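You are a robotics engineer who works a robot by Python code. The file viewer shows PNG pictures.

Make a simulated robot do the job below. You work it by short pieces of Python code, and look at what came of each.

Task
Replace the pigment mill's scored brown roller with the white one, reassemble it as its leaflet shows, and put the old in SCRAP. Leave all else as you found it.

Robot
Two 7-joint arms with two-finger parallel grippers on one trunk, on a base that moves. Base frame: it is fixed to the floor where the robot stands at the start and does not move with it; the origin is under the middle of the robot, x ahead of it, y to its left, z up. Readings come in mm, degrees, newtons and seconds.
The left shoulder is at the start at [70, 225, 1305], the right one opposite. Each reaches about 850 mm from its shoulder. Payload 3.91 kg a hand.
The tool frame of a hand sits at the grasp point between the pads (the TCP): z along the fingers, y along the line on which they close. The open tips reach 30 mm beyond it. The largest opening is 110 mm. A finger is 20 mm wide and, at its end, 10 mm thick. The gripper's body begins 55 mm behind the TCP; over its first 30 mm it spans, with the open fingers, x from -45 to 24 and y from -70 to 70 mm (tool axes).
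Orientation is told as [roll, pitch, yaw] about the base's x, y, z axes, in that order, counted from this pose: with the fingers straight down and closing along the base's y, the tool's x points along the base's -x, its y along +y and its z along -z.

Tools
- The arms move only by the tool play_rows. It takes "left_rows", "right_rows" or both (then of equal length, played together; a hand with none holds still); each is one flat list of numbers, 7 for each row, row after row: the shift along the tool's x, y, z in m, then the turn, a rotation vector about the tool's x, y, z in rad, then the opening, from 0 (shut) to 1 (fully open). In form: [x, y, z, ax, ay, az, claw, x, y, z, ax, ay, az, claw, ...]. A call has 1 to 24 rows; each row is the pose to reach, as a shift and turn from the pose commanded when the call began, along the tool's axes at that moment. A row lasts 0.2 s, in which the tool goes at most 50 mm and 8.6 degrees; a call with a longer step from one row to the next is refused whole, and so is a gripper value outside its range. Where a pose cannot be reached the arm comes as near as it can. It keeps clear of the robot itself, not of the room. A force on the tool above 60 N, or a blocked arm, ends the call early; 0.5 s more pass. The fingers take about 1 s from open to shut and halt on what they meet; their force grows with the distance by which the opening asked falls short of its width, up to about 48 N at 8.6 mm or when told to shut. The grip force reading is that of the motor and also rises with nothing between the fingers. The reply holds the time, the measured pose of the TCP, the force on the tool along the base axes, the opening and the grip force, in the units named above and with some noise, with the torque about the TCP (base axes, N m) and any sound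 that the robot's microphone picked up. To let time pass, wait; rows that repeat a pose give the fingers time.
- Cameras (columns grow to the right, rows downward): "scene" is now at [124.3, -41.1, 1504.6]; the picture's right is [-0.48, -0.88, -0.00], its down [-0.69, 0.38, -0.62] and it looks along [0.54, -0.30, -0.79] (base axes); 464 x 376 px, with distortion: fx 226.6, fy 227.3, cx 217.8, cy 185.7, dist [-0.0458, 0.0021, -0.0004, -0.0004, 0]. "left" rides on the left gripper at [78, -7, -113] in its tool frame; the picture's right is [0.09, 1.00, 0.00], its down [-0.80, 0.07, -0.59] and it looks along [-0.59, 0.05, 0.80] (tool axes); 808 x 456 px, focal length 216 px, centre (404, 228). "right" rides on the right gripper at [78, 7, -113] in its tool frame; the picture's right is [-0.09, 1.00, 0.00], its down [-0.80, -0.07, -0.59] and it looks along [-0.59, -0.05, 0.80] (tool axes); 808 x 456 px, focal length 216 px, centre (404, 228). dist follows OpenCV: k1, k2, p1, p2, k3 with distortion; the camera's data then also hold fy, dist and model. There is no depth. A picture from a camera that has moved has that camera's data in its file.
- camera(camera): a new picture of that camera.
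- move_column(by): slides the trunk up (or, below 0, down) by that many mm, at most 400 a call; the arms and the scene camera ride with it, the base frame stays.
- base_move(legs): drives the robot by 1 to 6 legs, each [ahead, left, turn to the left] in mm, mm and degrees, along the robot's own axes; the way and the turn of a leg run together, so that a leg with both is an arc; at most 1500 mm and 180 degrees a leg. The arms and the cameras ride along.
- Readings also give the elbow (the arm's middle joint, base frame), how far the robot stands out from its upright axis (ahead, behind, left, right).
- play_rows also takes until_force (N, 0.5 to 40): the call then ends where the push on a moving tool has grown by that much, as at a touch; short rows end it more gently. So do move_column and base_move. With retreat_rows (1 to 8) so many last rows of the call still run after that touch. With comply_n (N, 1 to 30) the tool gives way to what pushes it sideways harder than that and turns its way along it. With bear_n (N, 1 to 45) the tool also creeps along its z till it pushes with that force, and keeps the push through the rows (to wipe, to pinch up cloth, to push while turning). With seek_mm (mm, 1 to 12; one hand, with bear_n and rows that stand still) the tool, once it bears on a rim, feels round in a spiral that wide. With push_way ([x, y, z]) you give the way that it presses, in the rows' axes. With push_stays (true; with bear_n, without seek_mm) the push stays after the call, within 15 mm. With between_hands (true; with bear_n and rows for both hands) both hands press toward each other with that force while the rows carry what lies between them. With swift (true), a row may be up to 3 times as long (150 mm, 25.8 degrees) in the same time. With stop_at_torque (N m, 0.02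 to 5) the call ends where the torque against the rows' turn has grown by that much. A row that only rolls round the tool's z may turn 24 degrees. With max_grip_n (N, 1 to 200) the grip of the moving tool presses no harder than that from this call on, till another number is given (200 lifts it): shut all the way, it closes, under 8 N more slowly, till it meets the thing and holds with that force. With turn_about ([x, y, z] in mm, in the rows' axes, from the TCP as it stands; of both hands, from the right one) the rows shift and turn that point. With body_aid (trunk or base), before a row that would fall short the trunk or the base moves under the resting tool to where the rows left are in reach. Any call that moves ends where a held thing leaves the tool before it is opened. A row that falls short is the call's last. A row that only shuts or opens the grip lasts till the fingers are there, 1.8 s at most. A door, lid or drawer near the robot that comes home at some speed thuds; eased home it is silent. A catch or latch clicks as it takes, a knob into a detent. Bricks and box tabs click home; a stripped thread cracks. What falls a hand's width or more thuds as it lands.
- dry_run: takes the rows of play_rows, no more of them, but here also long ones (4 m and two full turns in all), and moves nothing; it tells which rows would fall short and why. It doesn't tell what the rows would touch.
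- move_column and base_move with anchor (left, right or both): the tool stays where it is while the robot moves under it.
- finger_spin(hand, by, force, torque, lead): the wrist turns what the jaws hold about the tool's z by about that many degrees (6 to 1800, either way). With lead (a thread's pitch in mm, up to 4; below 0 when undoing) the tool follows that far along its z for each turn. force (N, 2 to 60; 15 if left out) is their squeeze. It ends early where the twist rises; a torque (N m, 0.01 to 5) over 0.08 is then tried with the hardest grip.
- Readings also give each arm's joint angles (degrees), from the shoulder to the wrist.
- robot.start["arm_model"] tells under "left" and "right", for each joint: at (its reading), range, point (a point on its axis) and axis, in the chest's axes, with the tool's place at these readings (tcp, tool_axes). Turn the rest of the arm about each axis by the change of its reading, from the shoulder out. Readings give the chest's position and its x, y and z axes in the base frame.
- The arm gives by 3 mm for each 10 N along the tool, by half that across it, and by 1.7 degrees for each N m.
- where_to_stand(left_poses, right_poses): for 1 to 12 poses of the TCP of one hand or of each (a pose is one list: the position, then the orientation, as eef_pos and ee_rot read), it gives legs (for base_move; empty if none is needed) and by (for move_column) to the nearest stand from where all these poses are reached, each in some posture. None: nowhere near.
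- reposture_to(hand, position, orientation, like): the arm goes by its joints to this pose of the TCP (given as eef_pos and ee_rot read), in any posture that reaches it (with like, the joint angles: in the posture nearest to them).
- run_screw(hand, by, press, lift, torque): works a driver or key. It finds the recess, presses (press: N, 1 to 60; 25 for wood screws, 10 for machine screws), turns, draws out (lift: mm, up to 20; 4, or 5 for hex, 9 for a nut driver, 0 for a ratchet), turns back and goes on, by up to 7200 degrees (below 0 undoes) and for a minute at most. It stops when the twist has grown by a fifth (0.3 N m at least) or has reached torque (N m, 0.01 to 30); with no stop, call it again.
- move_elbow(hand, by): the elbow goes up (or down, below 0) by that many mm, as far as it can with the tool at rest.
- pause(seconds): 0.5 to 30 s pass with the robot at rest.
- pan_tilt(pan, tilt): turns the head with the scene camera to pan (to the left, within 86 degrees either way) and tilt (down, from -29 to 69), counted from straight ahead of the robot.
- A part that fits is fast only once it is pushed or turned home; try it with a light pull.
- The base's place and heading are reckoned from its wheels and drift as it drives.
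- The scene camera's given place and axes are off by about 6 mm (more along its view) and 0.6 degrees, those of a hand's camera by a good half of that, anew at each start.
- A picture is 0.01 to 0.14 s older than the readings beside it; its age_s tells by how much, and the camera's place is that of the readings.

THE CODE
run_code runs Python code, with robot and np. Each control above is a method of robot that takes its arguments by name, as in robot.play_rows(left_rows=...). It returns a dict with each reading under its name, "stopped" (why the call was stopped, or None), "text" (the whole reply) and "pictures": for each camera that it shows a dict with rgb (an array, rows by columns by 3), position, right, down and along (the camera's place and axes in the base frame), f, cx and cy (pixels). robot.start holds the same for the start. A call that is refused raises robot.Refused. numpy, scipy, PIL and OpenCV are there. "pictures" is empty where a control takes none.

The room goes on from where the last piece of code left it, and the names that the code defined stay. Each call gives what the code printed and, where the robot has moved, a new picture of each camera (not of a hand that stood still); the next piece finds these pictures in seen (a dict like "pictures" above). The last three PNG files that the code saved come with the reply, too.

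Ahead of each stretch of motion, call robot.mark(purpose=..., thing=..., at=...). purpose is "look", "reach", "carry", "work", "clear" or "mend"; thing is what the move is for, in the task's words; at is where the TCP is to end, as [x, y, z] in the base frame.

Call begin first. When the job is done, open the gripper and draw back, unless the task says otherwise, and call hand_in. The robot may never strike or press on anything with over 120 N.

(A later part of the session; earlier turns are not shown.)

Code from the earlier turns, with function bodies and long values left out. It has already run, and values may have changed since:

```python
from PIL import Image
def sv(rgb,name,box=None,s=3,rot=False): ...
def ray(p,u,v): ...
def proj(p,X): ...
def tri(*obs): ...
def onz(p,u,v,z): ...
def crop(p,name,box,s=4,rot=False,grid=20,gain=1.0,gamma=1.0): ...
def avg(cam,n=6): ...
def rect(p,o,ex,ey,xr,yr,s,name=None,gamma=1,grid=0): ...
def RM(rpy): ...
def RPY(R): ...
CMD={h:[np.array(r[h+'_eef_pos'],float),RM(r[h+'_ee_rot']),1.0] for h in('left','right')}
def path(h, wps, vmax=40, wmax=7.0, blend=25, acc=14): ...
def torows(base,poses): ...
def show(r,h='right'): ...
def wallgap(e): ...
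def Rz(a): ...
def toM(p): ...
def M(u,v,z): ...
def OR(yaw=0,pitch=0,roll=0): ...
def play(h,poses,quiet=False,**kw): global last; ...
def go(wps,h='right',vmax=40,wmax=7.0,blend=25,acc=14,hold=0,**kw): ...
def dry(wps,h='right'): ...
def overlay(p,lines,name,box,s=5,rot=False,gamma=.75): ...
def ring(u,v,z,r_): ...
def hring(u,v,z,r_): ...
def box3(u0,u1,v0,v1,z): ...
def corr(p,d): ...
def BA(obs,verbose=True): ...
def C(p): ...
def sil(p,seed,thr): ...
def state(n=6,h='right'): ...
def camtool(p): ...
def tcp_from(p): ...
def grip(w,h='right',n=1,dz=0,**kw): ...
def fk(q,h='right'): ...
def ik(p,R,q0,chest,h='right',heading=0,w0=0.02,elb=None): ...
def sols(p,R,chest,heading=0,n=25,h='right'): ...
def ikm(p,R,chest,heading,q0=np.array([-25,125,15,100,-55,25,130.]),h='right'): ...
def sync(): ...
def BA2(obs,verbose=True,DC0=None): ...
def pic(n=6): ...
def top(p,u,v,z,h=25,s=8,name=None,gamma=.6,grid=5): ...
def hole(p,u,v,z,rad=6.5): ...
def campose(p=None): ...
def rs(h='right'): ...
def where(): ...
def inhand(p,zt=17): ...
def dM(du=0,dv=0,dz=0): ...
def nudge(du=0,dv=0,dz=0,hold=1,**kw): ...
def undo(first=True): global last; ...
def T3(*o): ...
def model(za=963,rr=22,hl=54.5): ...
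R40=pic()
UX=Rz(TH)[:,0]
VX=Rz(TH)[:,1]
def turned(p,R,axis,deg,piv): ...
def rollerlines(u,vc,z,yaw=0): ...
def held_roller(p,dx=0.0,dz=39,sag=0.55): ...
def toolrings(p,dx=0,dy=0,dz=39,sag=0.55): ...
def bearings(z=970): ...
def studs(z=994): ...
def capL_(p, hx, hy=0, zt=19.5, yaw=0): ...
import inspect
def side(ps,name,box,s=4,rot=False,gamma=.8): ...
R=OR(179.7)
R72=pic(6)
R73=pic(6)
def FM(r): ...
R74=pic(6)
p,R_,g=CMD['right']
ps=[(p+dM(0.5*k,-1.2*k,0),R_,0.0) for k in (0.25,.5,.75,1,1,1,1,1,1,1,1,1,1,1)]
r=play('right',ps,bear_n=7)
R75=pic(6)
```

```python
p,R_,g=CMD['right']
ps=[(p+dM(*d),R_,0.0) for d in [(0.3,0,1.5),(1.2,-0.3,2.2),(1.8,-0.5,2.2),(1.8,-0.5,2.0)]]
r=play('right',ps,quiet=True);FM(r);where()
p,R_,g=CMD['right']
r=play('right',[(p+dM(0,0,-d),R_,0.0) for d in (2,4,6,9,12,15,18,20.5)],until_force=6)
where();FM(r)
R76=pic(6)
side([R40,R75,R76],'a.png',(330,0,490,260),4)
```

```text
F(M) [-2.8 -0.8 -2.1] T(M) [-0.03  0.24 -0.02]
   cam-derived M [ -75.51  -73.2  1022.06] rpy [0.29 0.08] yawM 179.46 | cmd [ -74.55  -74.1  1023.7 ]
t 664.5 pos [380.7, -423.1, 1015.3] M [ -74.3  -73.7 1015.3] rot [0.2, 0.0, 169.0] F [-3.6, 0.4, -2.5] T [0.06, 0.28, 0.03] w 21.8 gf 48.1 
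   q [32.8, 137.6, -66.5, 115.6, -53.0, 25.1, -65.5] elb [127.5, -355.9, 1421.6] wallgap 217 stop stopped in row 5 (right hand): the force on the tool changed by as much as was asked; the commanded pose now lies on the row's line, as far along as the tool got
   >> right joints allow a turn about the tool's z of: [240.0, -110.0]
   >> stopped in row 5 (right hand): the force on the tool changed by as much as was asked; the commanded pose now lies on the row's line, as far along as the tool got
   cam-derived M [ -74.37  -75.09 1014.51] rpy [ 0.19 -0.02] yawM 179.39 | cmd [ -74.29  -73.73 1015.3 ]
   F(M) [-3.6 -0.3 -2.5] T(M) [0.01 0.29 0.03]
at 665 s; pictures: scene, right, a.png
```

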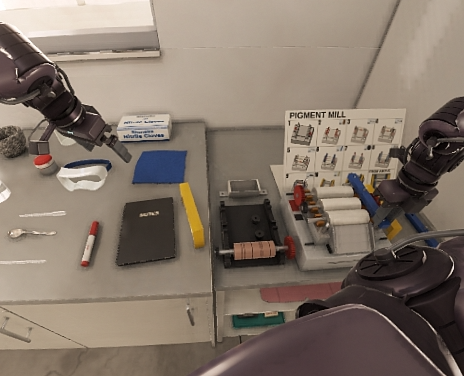

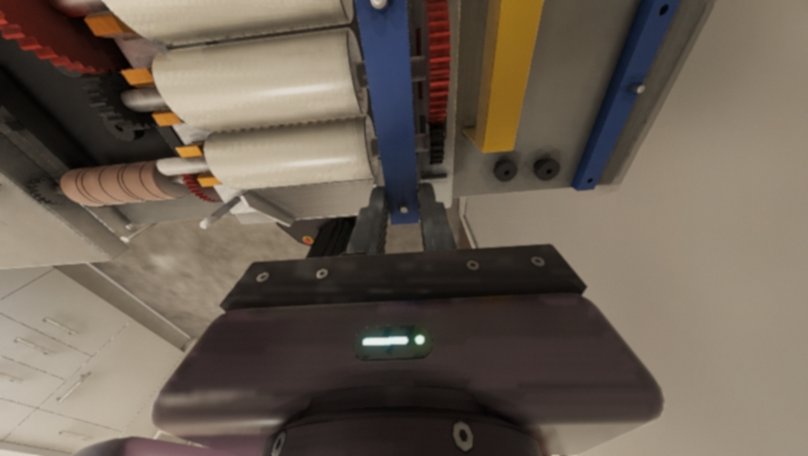

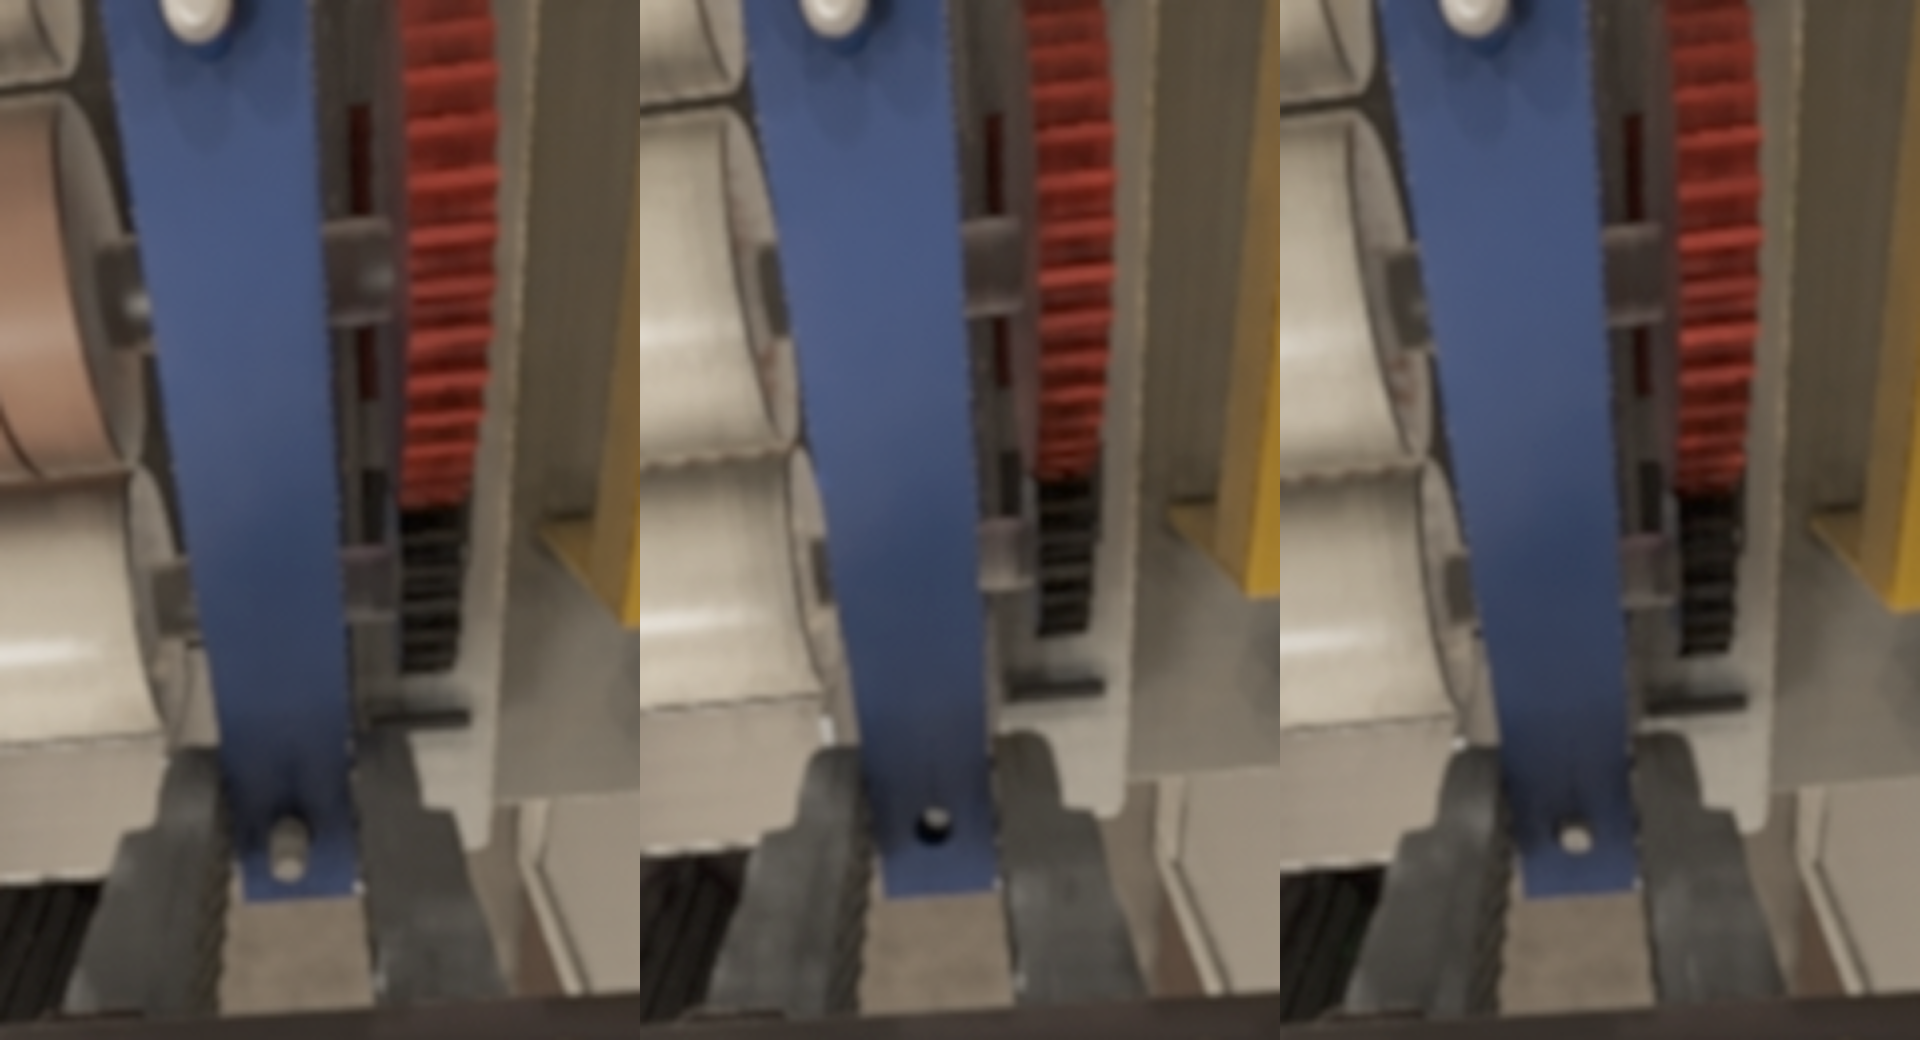

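```python
p,R_,g=CMD['right']
r=play('right',[(p+dM(du,0,-d),R_,0.0) for du,d in ((-1,0.5),(-1.8,2),(-1.8,4),(-1.8,6),(-1.8,8),(-1.8,10),(-1.8,12))],until_force=8)
where();FM(r)
R77=pic(6)
side([R40,R76,R77],'a.png',(330,0,490,260),4)
```

```text
t 666.8 pos [380.9, -424.1, 1007.6] M [ -73.9  -74.7 1007.6] rot [0.1, 0.3, 169.0] F [-1.4, 0.2, 1.0] T [0.08, 0.16, 0.0] w 21.8 gf 48.1 
   q [33.0, 136.8, -67.9, 115.7, -51.8, 23.9, -65.4] elb [125.6, -356.2, 1418.7] wallgap 216 stop stopped in row 7 (right hand): the force on the tool changed by as much as was asked; the commanded pose now lies on the row's line, as far along as the tool got
   >> right joints allow a turn about the tool's z of: [240.0, -120.0]
   >> stopped in row 7 (right hand): the force on the tool changed by as much as was asked; the commanded pose now lies on the row's line, as far along as the tool got
   cam-derived M [ -74.76  -75.5  1006.29] rpy [0.15 0.36] yawM 179.44 | cmd [ -73.91  -74.68 1007.6 ]
   F(M) [-1.4 -0.1  1. ] T(M) [0.05 0.17 0.  ]
at 667 s; pictures: scene, right, a.png
```

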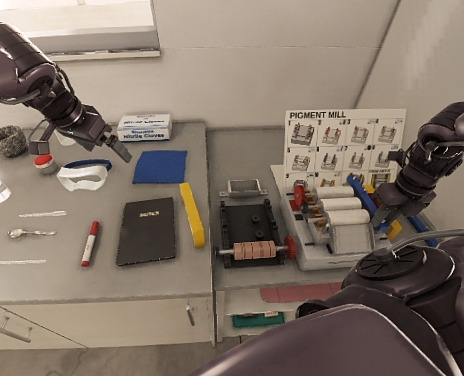

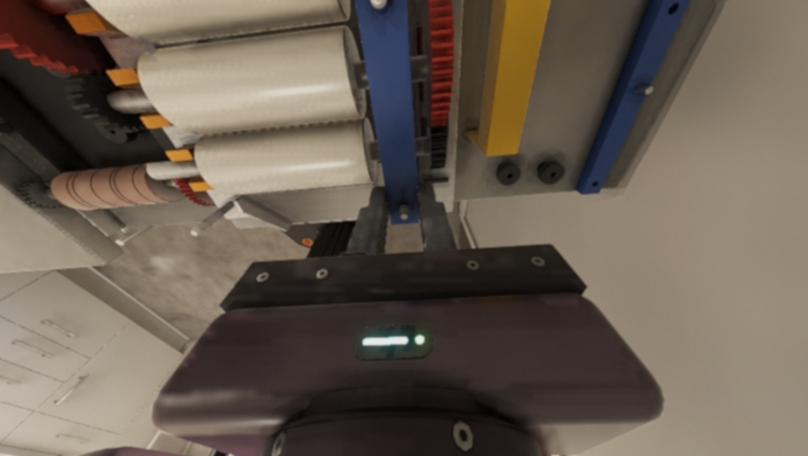

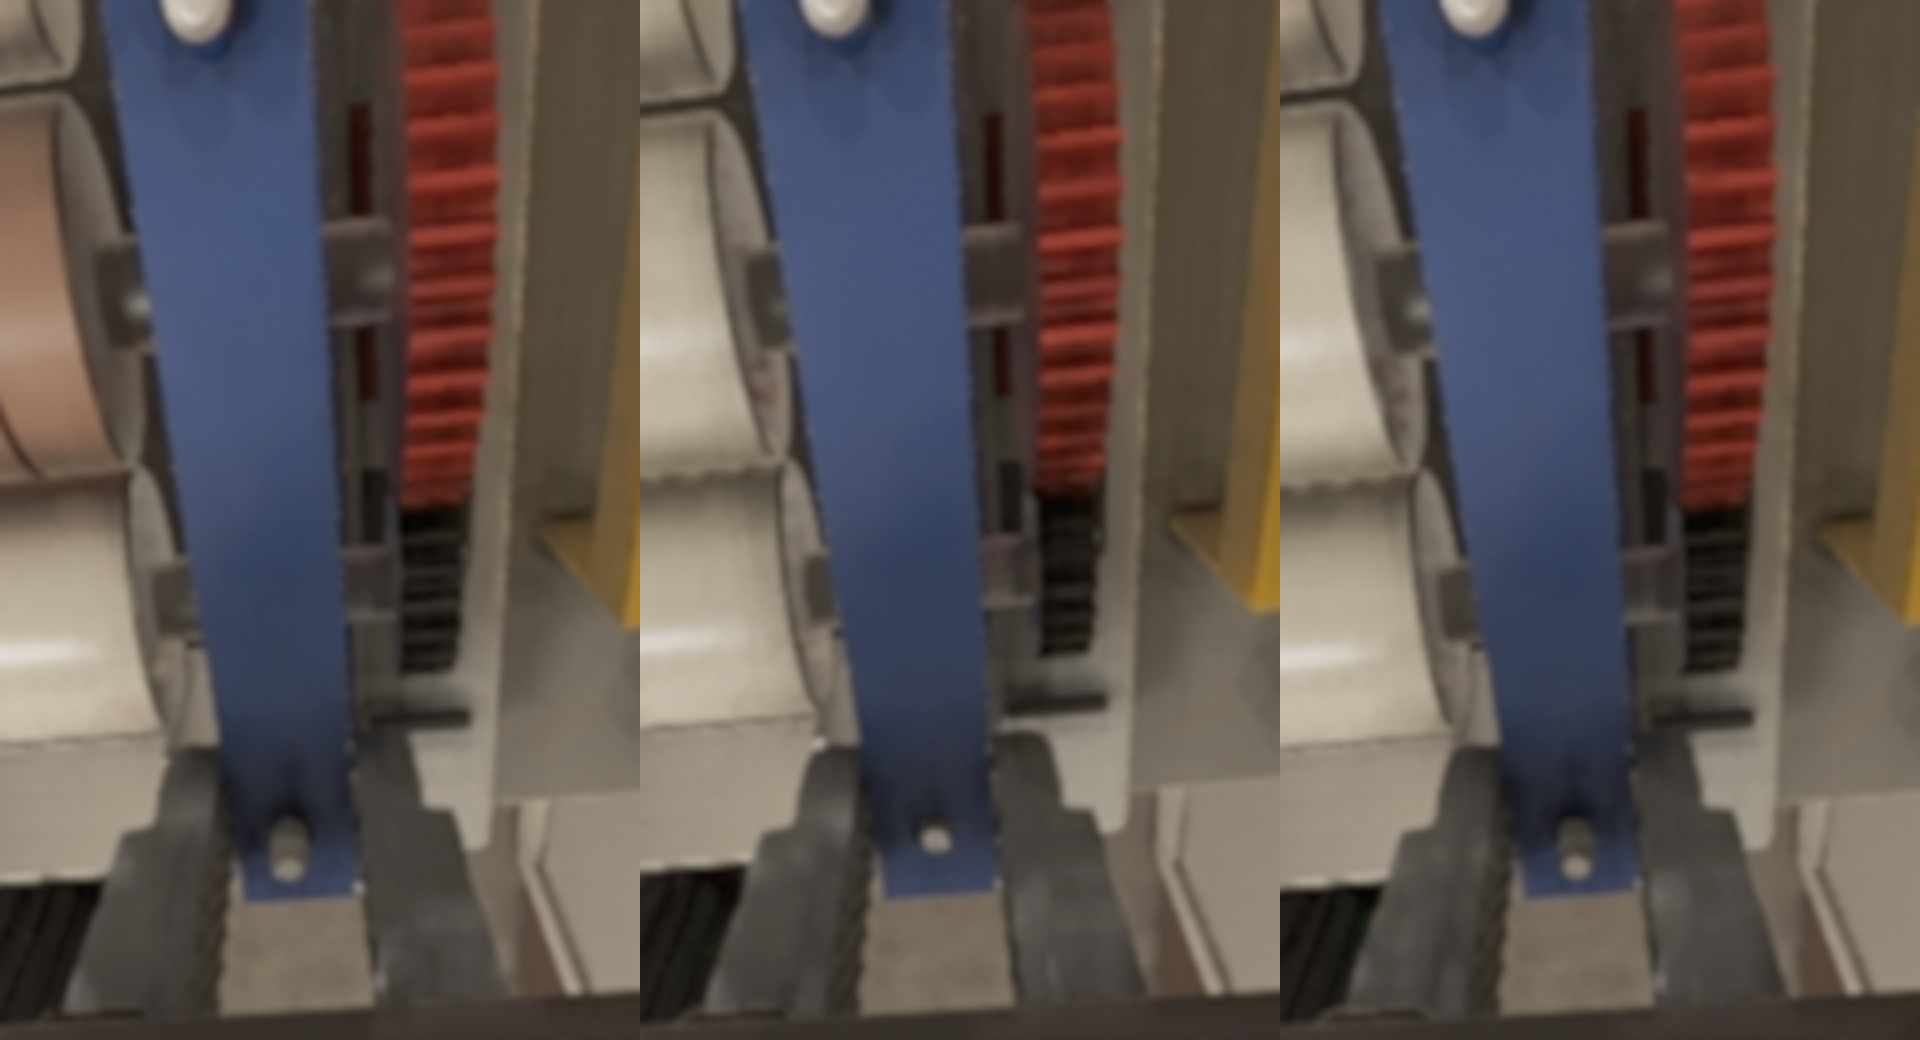

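```python
c=C(R77)
a=top(R77,-60,-280,865,130,4)
Image.fromarray(a).save('a.png')
print(hole(R77,20,-311,865),hole(R77,-140,-313.5,865))
print(hole(R77,-117,-252,872),hole(R77,-114,-200,872))
```

```text
[  24.31 -309.91] [-137.09 -312.27]
[-116.33 -251.03] [-112.98 -199.88]
at 667 s; pictures: a.png
```

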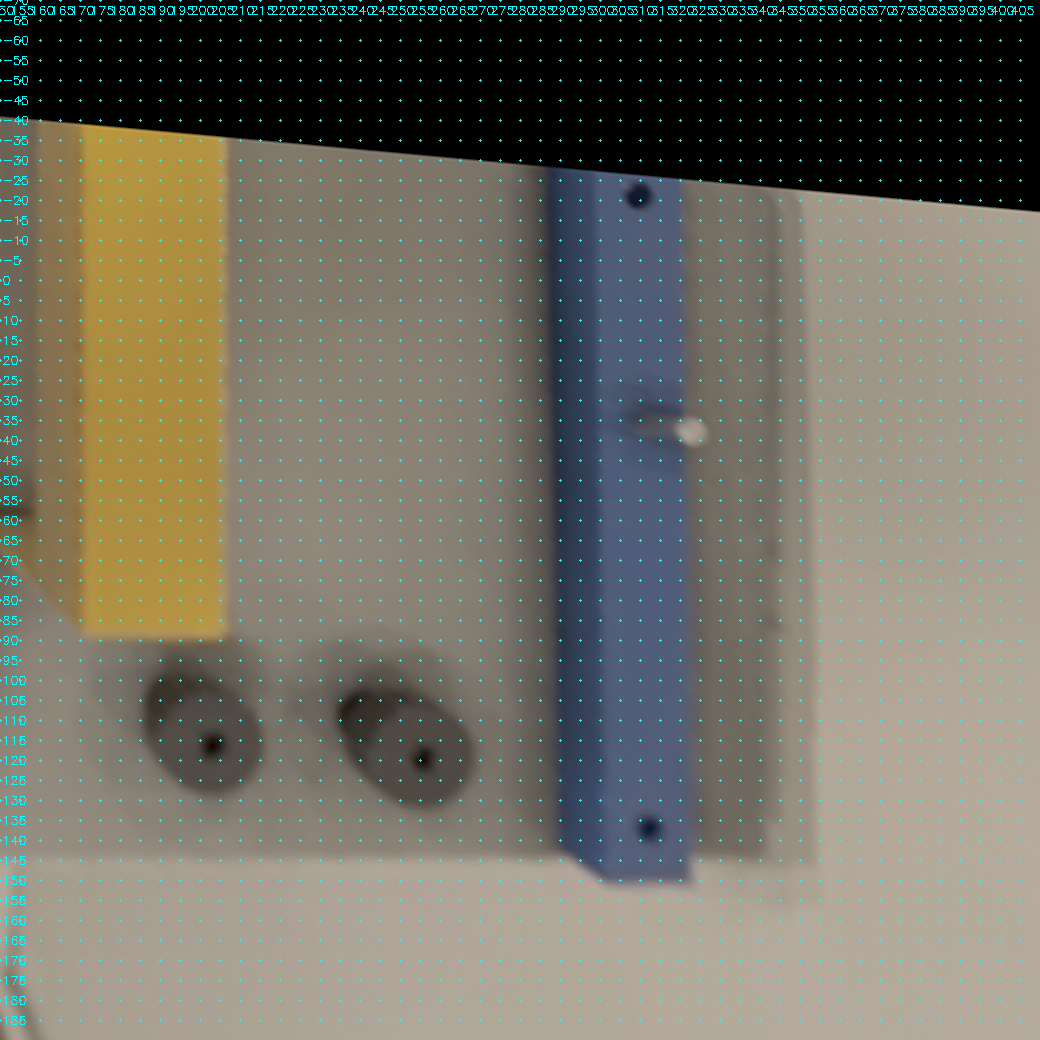

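```python
robot.mark(purpose='clear',thing='right bearing cap',at=M(-75,-75,1035).tolist())
rs()
p,R_,g=CMD['right']
r=play('right',[(p,R_,32/110)],quiet=True)
print(r['right_width'])
R78=pic(4)
robot.mark(purpose='reach',thing='left bearing cap',at=M(-58,-285,887).tolist())
wps=[(M(-75,-75.5,1040),OR(180),32),(M(-66,-200,1025),OR(180.5),70),(M(-58,-283,985),OR(180.9),88),(M(-58,-284,945),OR(180.9),88)]
print(dry(wps))
r=go(wps,acc=10,hold=1)
where()
R79=pic(6)
side([R40,R77,R78],'a.png',(330,0,490,260),4)
print(hole(R79,21,-310,865),hole(R79,-137,-312,865))
Image.fromarray(top(R79,-50,-290,865,110,4,grid=20)).save('b.png')
```

```text
31.5
every row is in reach
None
t 670.5 pos [359.1, -631.0, 944.2] M [ -57.8 -282.1  944.2] rot [0.0, -0.3, 170.7] F [0.0, -0.1, 0.6] T [0.0, -0.01, 0.0] w 88.1 gf 0.1 
   q [23.7, 115.5, -84.7, 67.6, -39.6, 41.6, -88.8] elb [207.3, -395.2, 1345.1] wallgap 193 stop None
   >> right joints allow a turn about the tool's z of: [290.0, -160.0]
   cam-derived M [ -57.72 -281.78  942.88] rpy [-0.01 -0.28] yawM 181.02 | cmd [ -58. -284.  945.]
[  20.46 -309.93] [-137.74 -313.23]
at 671 s; pictures: scene, right, a.png, b.png
```

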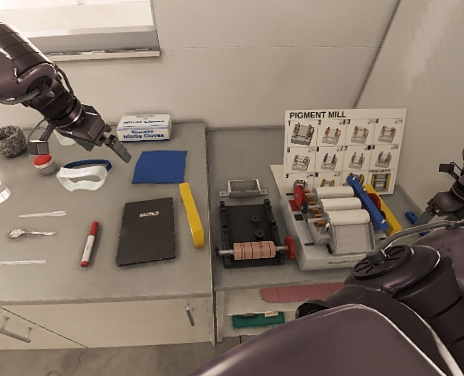

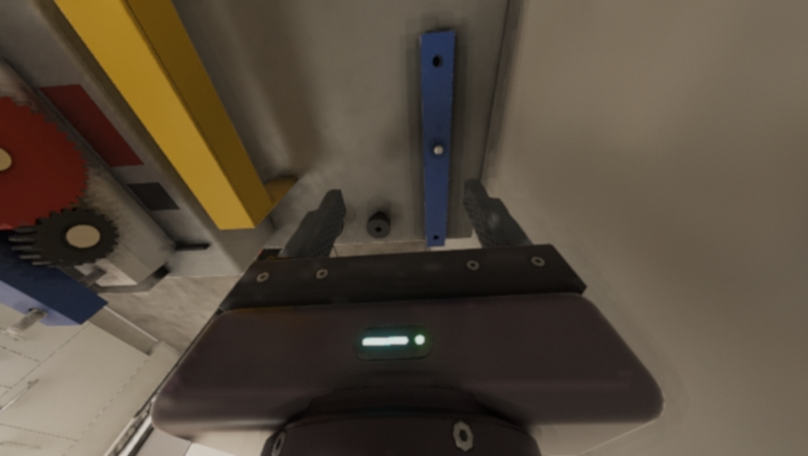

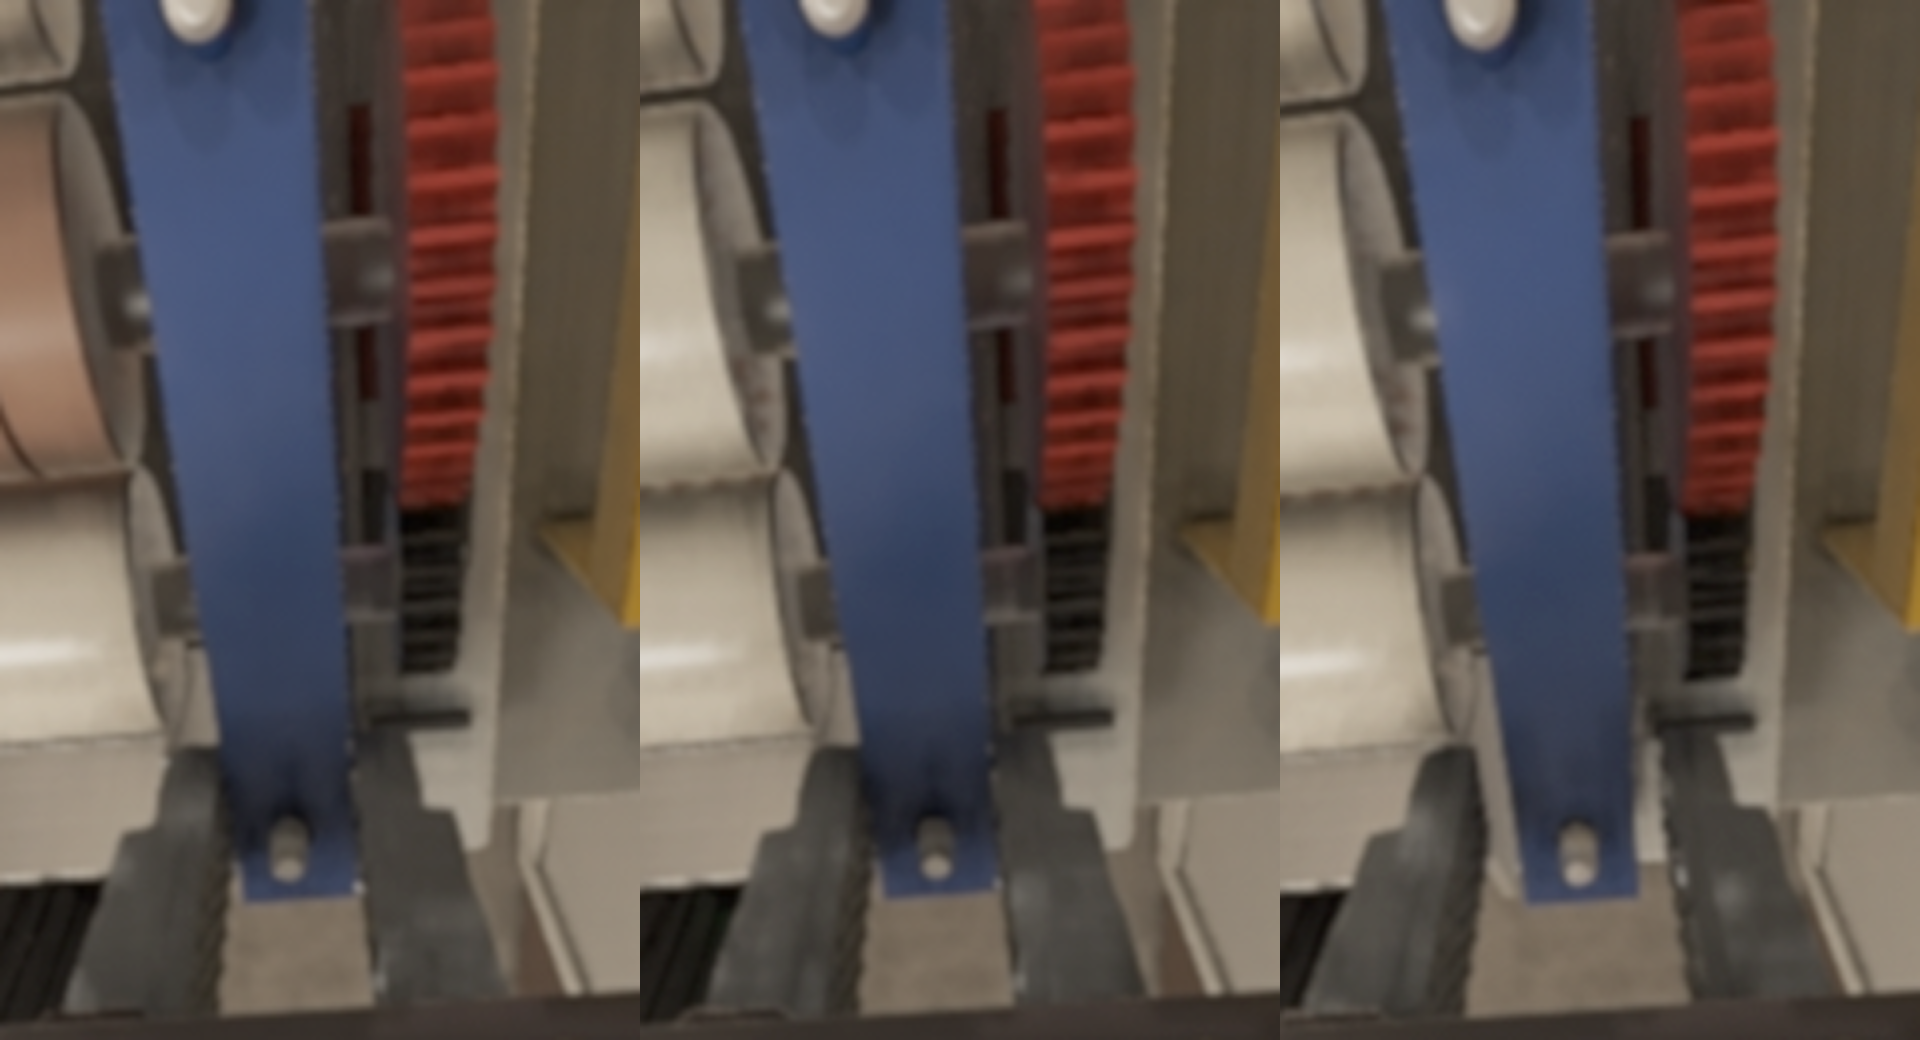

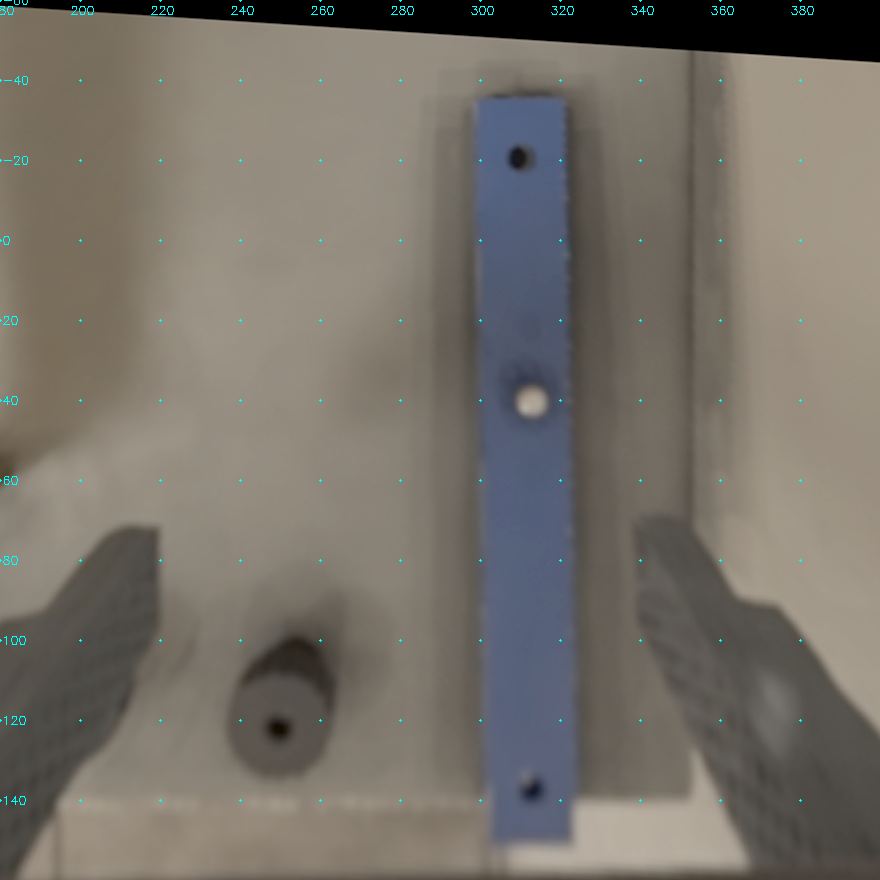

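```python
r=go([(M(-59,-287,915),OR(180.8),88),(M(-59,-287,888),OR(180.8),88)],vmax=12,acc=6,blend=8,hold=1,until_force=6)
where()
R80=pic(4)
print(hole(R80,21,-310,865))
if not r['stopped']:
    p,R_,g=CMD['right']
    r=play('right',[(p,R_,w/110) for w in (76,66,56,46,36,26,16,0,0)],max_grip_n=200)
    where();FM(r)
    R81=pic(6)
```

```text
t 673.3 pos [356.5, -634.2, 887.7] M [ -59.8 -285.7  887.7] rot [0.0, -0.3, 170.7] F [-0.8, -0.2, 0.1] T [0.01, 0.01, 0.01] w 88.1 gf 0.0 
   q [26.3, 108.4, -91.5, 63.4, -33.3, 39.7, -85.9] elb [220.4, -401.5, 1308.8] wallgap 190 stop None
   >> right joints allow a turn about the tool's z of: [300.0, -150.0]
   cam-derived M [ -58.82 -286.63  887.43] rpy [-0.05 -0.31] yawM 181.06 | cmd [ -59. -287.  888.]
[  21.37 -311.1 ]
t 676.9 pos [356.4, -634.0, 888.1] M [ -59.9 -285.5  888.1] rot [0.0, -0.3, 170.6] F [0.1, -0.2, 0.6] T [-0.09, -0.1, -0.07] w 21.2 gf 47.6 
   q [26.3, 108.5, -91.5, 63.4, -33.3, 39.8, -85.9] elb [220.4, -401.5, 1308.8] wallgap 190 stop None
   >> right joints allow a turn about the tool's z of: [300.0, -150.0]
   cam-derived M [ -58.97 -286.38  887.86] rpy [-0.11 -0.33] yawM 181.02 | cmd [ -59. -287.  888.]
   F(M) [ 0.1 -0.2  0.6] T(M) [-0.07 -0.12 -0.07]
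at 677 s; pictures: scene, right
```

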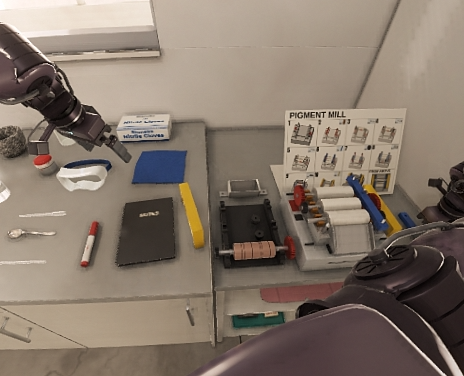

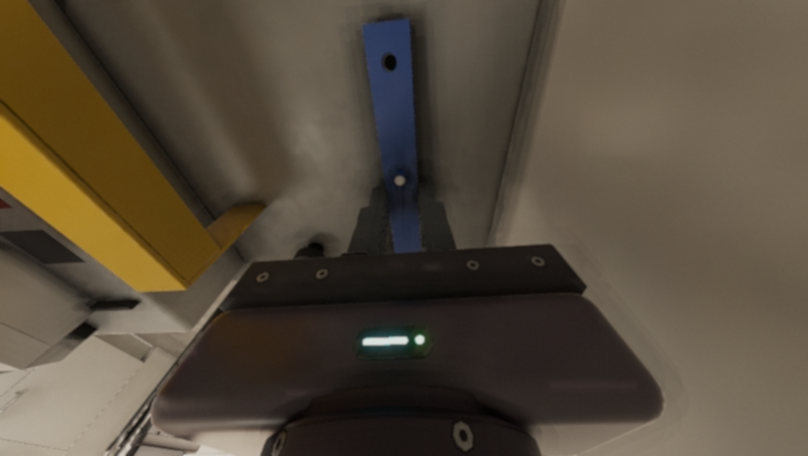

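```python
t,Rc=campose(R81)
h=hole(R81,21,-285,865)
print('rear hole',h,'in tool',(Rc.T@(M(h[0],h[1],865)-t)).round(2))
robot.mark(purpose='carry',thing='left bearing cap',at=M(0,75,1012).tolist())
wps=[(M(-59,-286,925),OR(180.8),None),(M(-50,-270,1000),OR(180.6),None),(M(-35,-170,1065),OR(180.3),None),(M(-3,60,1068),OR(180),None),(M(-1,75,1055),OR(180),None),(M(-1,75,1039),OR(180),None)]
print(dry(wps))
r=go(wps,acc=9,hold=2)
where();FM(r)
R82=pic(8)
crop(R82,'a.png',(330,0,490,260),4,gamma=.7)
crop(R82,'b.png',(360,30,420,95),14,gamma=.6,grid=10)
```

```text
rear hole [  20.2  -284.95] in tool [79.31  0.02 22.41]
every row is in reach
None
t 680.8 pos [479.7, -289.3, 1038.6] M [  -1.2   75.8 1038.6] rot [-0.2, 0.0, 169.8] F [-0.3, -0.3, -2.7] T [0.01, -0.05, -0.01] w 21.2 gf 47.1 
   q [17.0, 124.7, -30.5, 118.1, -64.7, 24.3, -42.4] elb [211.2, -366.2, 1398.7] wallgap 223 stop None
   >> right joints allow a turn about the tool's z of: [220.0, -140.0]
   cam-derived M [  -2.3    75.37 1037.32] rpy [-0.11 -0.16] yawM 180.17 | cmd [  -1.   75. 1039.]
   F(M) [-0.2 -0.3 -2.7] T(M) [ 0.02 -0.05 -0.01]
at 681 s; pictures: scene, right, a.png, b.png
```

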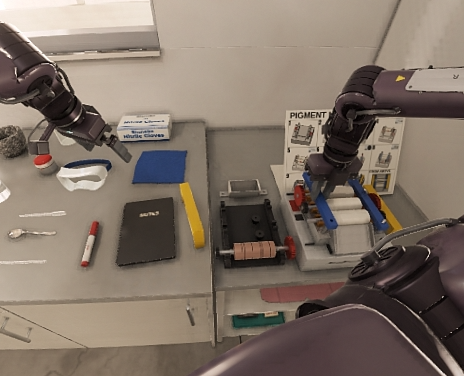

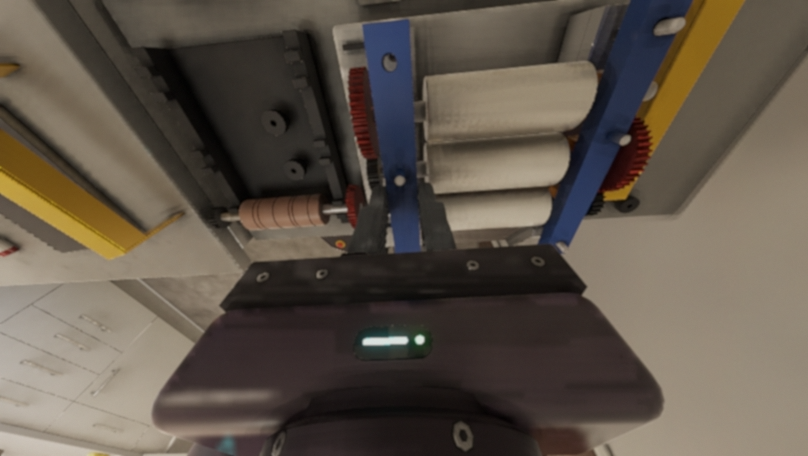

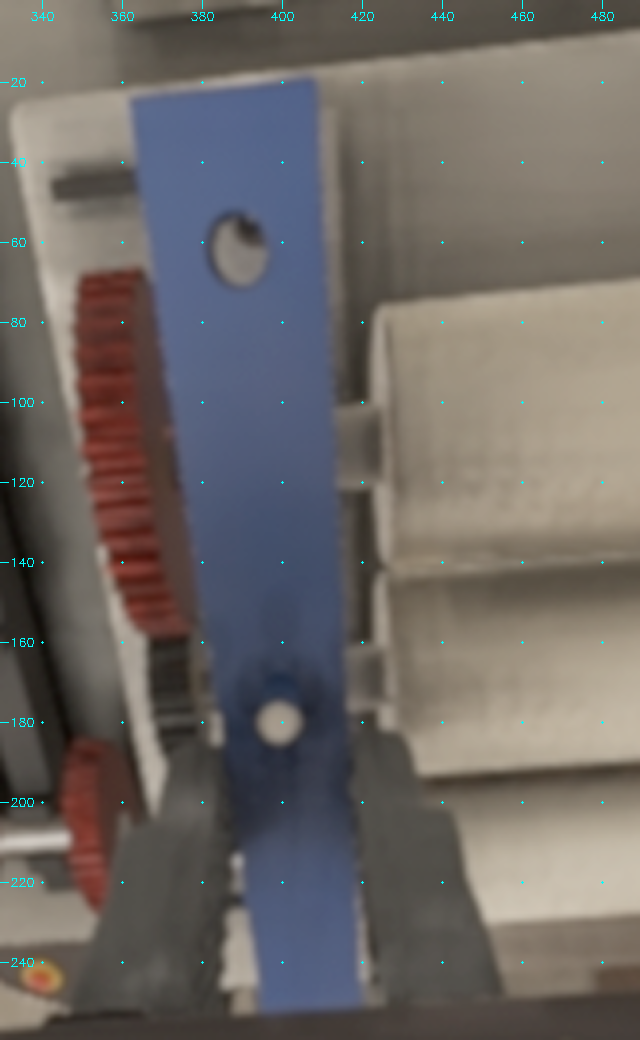

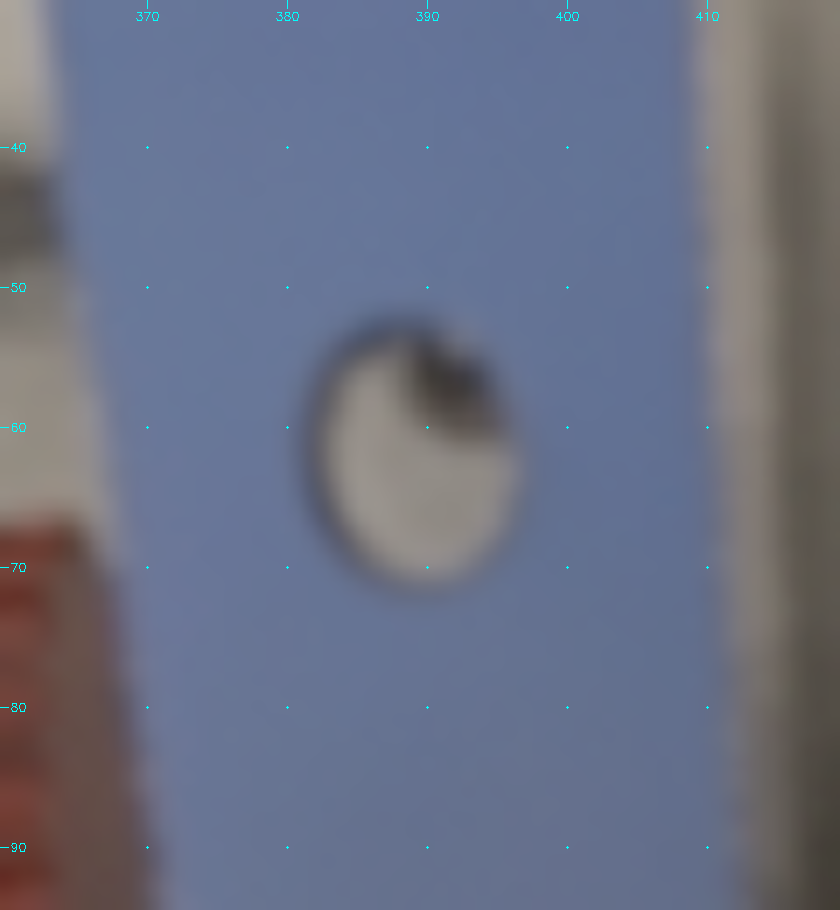

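```python
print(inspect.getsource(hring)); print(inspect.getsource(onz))
t,Rc=campose(R82);m=toM(t)
c=C(R82)
print('cam',toM(c['position']))
zt=m[2]-22.4
print('hole top',toM(onz(c,(389,62),zt)))
for z in (994,988,971): print(z,toM(onz(c,(393.7,54.5),z)), toM(onz(c,(388.5,55),z)), toM(onz(c,(393,61),z)))
th=np.linspace(0,2*np.pi,40)
def cir(u,v,z,r): return [(u+r*np.cos(a),v+r*np.sin(a),z) for a in th]
a=overlay(c,[cir(80,75,994,2.3),cir(80,75,971,3)],None,(370,40,410,80),20,gamma=.6)
# right-hand studs and pin for yaw
b=overlay(c,[cir(80,-75,994,2.3),cir(80,-75,986,3),cir(22.5,-75,995,3),cir(-80,-75,994,2.3),[(-94,-64,986),(94,-64,986),(94,-86,986),(-94,-86,986)]]+[[(u,54.7,961.3+22),(u,-54.7,961.3+22)] for u in (-45,0,45)],None,(420,0,720,260),3,gamma=.6)
Image.fromarray(np.hstack([a[:780],b])).save('a.png')
Image.fromarray(top(R82,40,75,zt,70,7,grid=10)).save('b.png')
```

```text
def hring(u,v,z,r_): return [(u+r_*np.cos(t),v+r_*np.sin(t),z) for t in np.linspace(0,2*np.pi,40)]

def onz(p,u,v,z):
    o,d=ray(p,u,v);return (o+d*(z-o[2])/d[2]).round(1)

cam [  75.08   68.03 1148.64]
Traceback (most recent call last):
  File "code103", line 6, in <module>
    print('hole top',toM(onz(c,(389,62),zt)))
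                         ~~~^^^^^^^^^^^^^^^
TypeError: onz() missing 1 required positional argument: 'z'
at 681 s; pictures: none, as the robot has not moved
```

```python
print('hole top',toM(onz(c,389,62,zt)))
for z in (994,988,971): print(z,toM(onz(c,393.7,54.5,z)), toM(onz(c,388.5,55,z)), toM(onz(c,393,61,z)))
a=overlay(c,[hring(80,75,994,2.3),hring(80,75,971,3)],None,(370,40,410,80),20,gamma=.6)
b=overlay(c,[hring(80,-75,994,2.3),hring(80,-75,986,3),hring(22.5,-75,995,3),hring(-80,-75,994,2.3),[(-94,-64,986),(94,-64,986),(94,-86,986),(-94,-86,986)]]+[[(u,54.7,961.3+22),(u,-54.7,961.3+22)] for u in (-45,0,45)],None,(420,0,720,260),3,gamma=.6)
Image.fromarray(np.hstack([a[:780],b])).save('a.png')
Image.fromarray(top(R82,40,75,zt,70,7,grid=10)).save('b.png')
```

```text
hole top [  77.     75.79 1014.9 ]
994 [ 80.39  73.97 994.  ] [ 80.35  76.92 994.  ] [ 77.51  74.66 994.  ]
988 [ 80.55  74.21 988.  ] [ 80.59  77.27 988.  ] [ 77.65  74.99 988.  ]
971 [ 81.13  74.92 971.  ] [ 81.12  78.28 971.  ] [ 77.92  75.76 971.  ]
at 681 s; pictures: a.png, b.png
```

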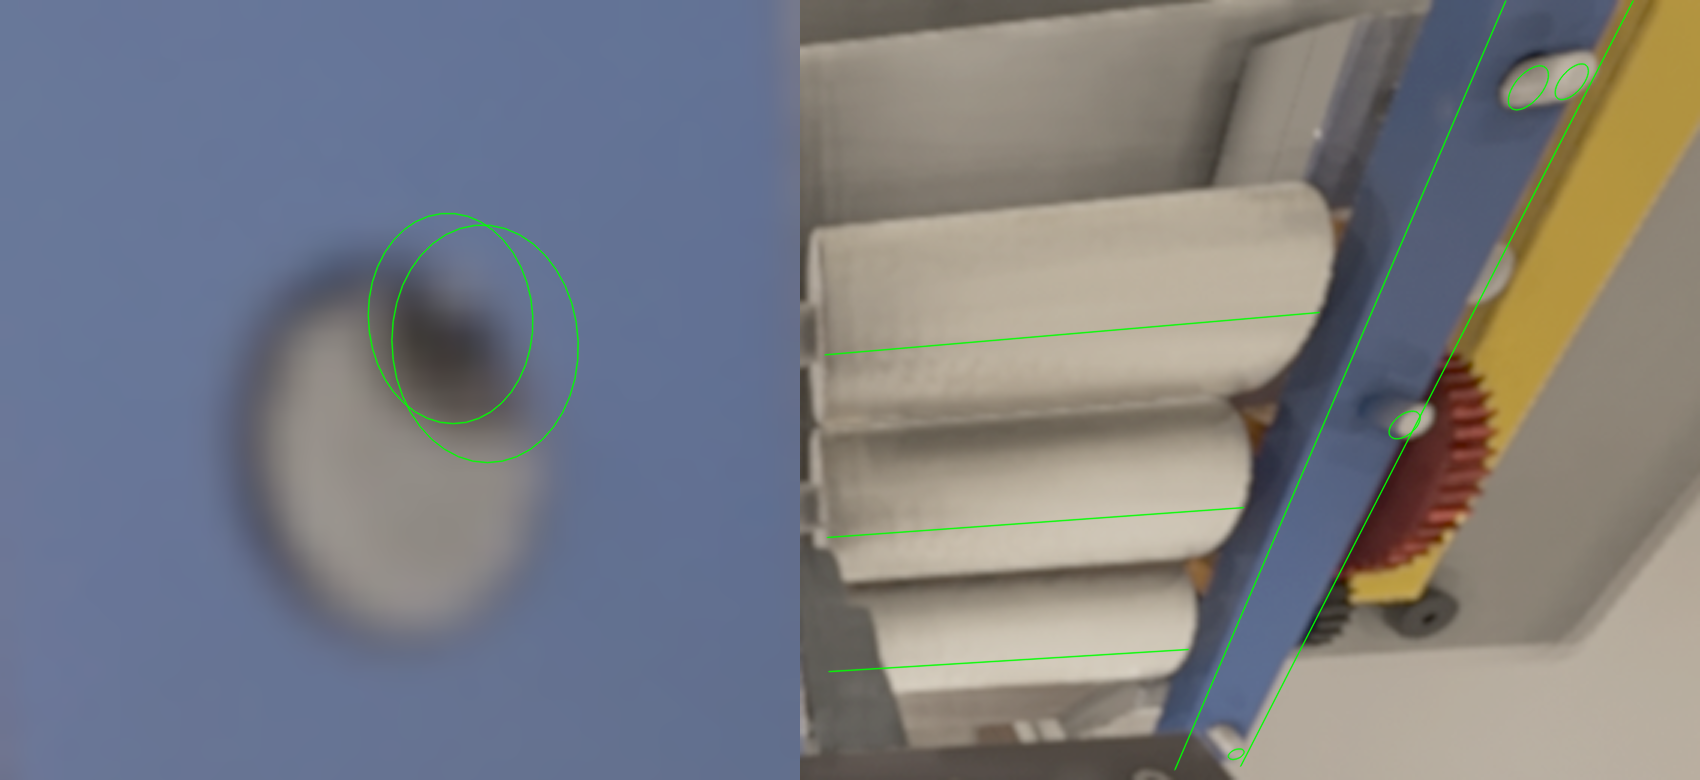

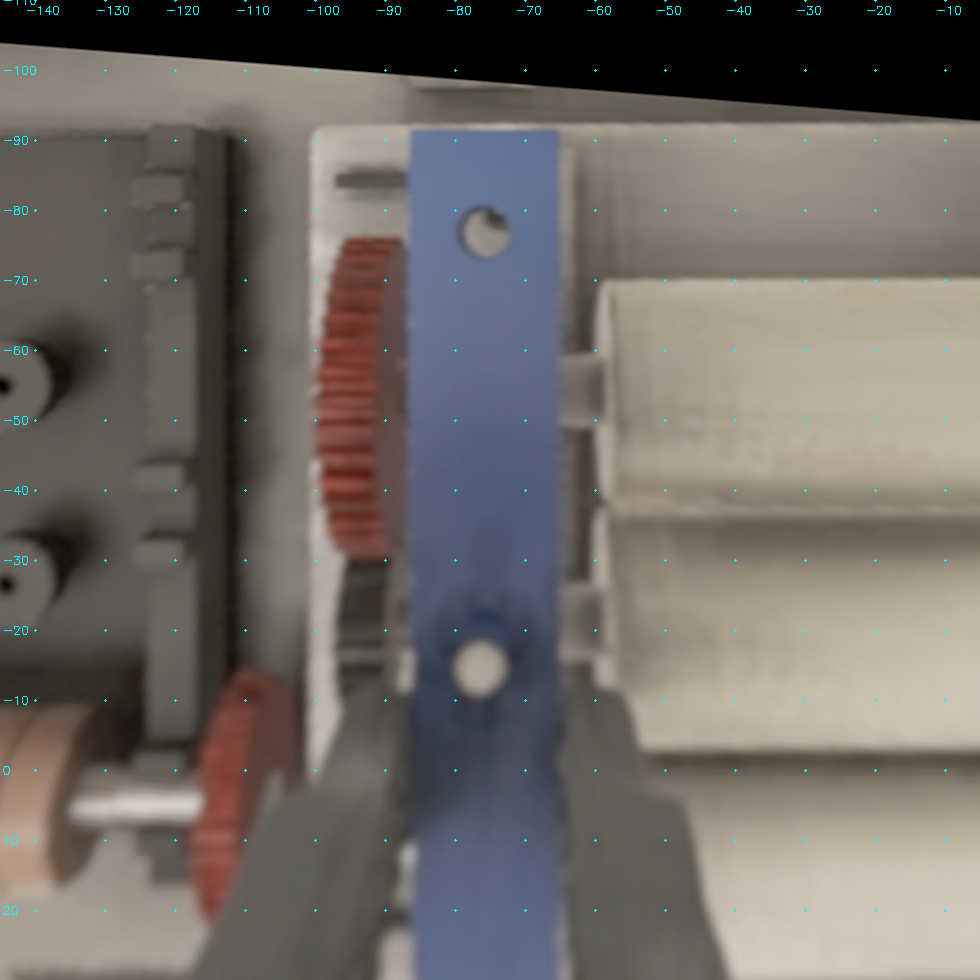

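```python
p,R_,g=CMD['right']
R2=OR(179.7)
r=play('right',[(p+dM(2,-.5,-1),R2,0.),(p+dM(4.2,-1.1,-3),R2,0.),(p+dM(4.2,-1.1,-3.5),R2,0.),(p+dM(4.2,-1.1,-3.5),R2,0.)])
where();FM(r)
R83=pic(8)
t,Rc=campose(R83);m=toM(t);zt=m[2]-22.4
crop(R83,'a.png',(360,30,420,95),14,gamma=.6,grid=10)
Image.fromarray(top(R83,40,75,zt,70,7,grid=10)).save('b.png')
```

```text
t 681.7 pos [484.2, -291.5, 1033.1] M [   3.6   74.5 1033.1] rot [-0.2, 0.0, 169.8] F [0.0, 0.1, -1.7] T [0.02, -0.03, -0.02] w 21.2 gf 47.4 
   q [15.9, 124.0, -30.3, 117.2, -64.4, 23.8, -42.8] elb [211.9, -367.0, 1398.5] wallgap 222 stop None
   >> right joints allow a turn about the tool's z of: [220.0, -140.0]
   cam-derived M [   2.42   74.07 1033.01] rpy [-0.09 -0.15] yawM 180.18 | cmd [   3.2   73.9 1035.5]
   F(M) [-0.   0.1 -1.7] T(M) [ 0.03 -0.03 -0.02]
at 682 s; pictures: scene, right, a.png, b.png
```

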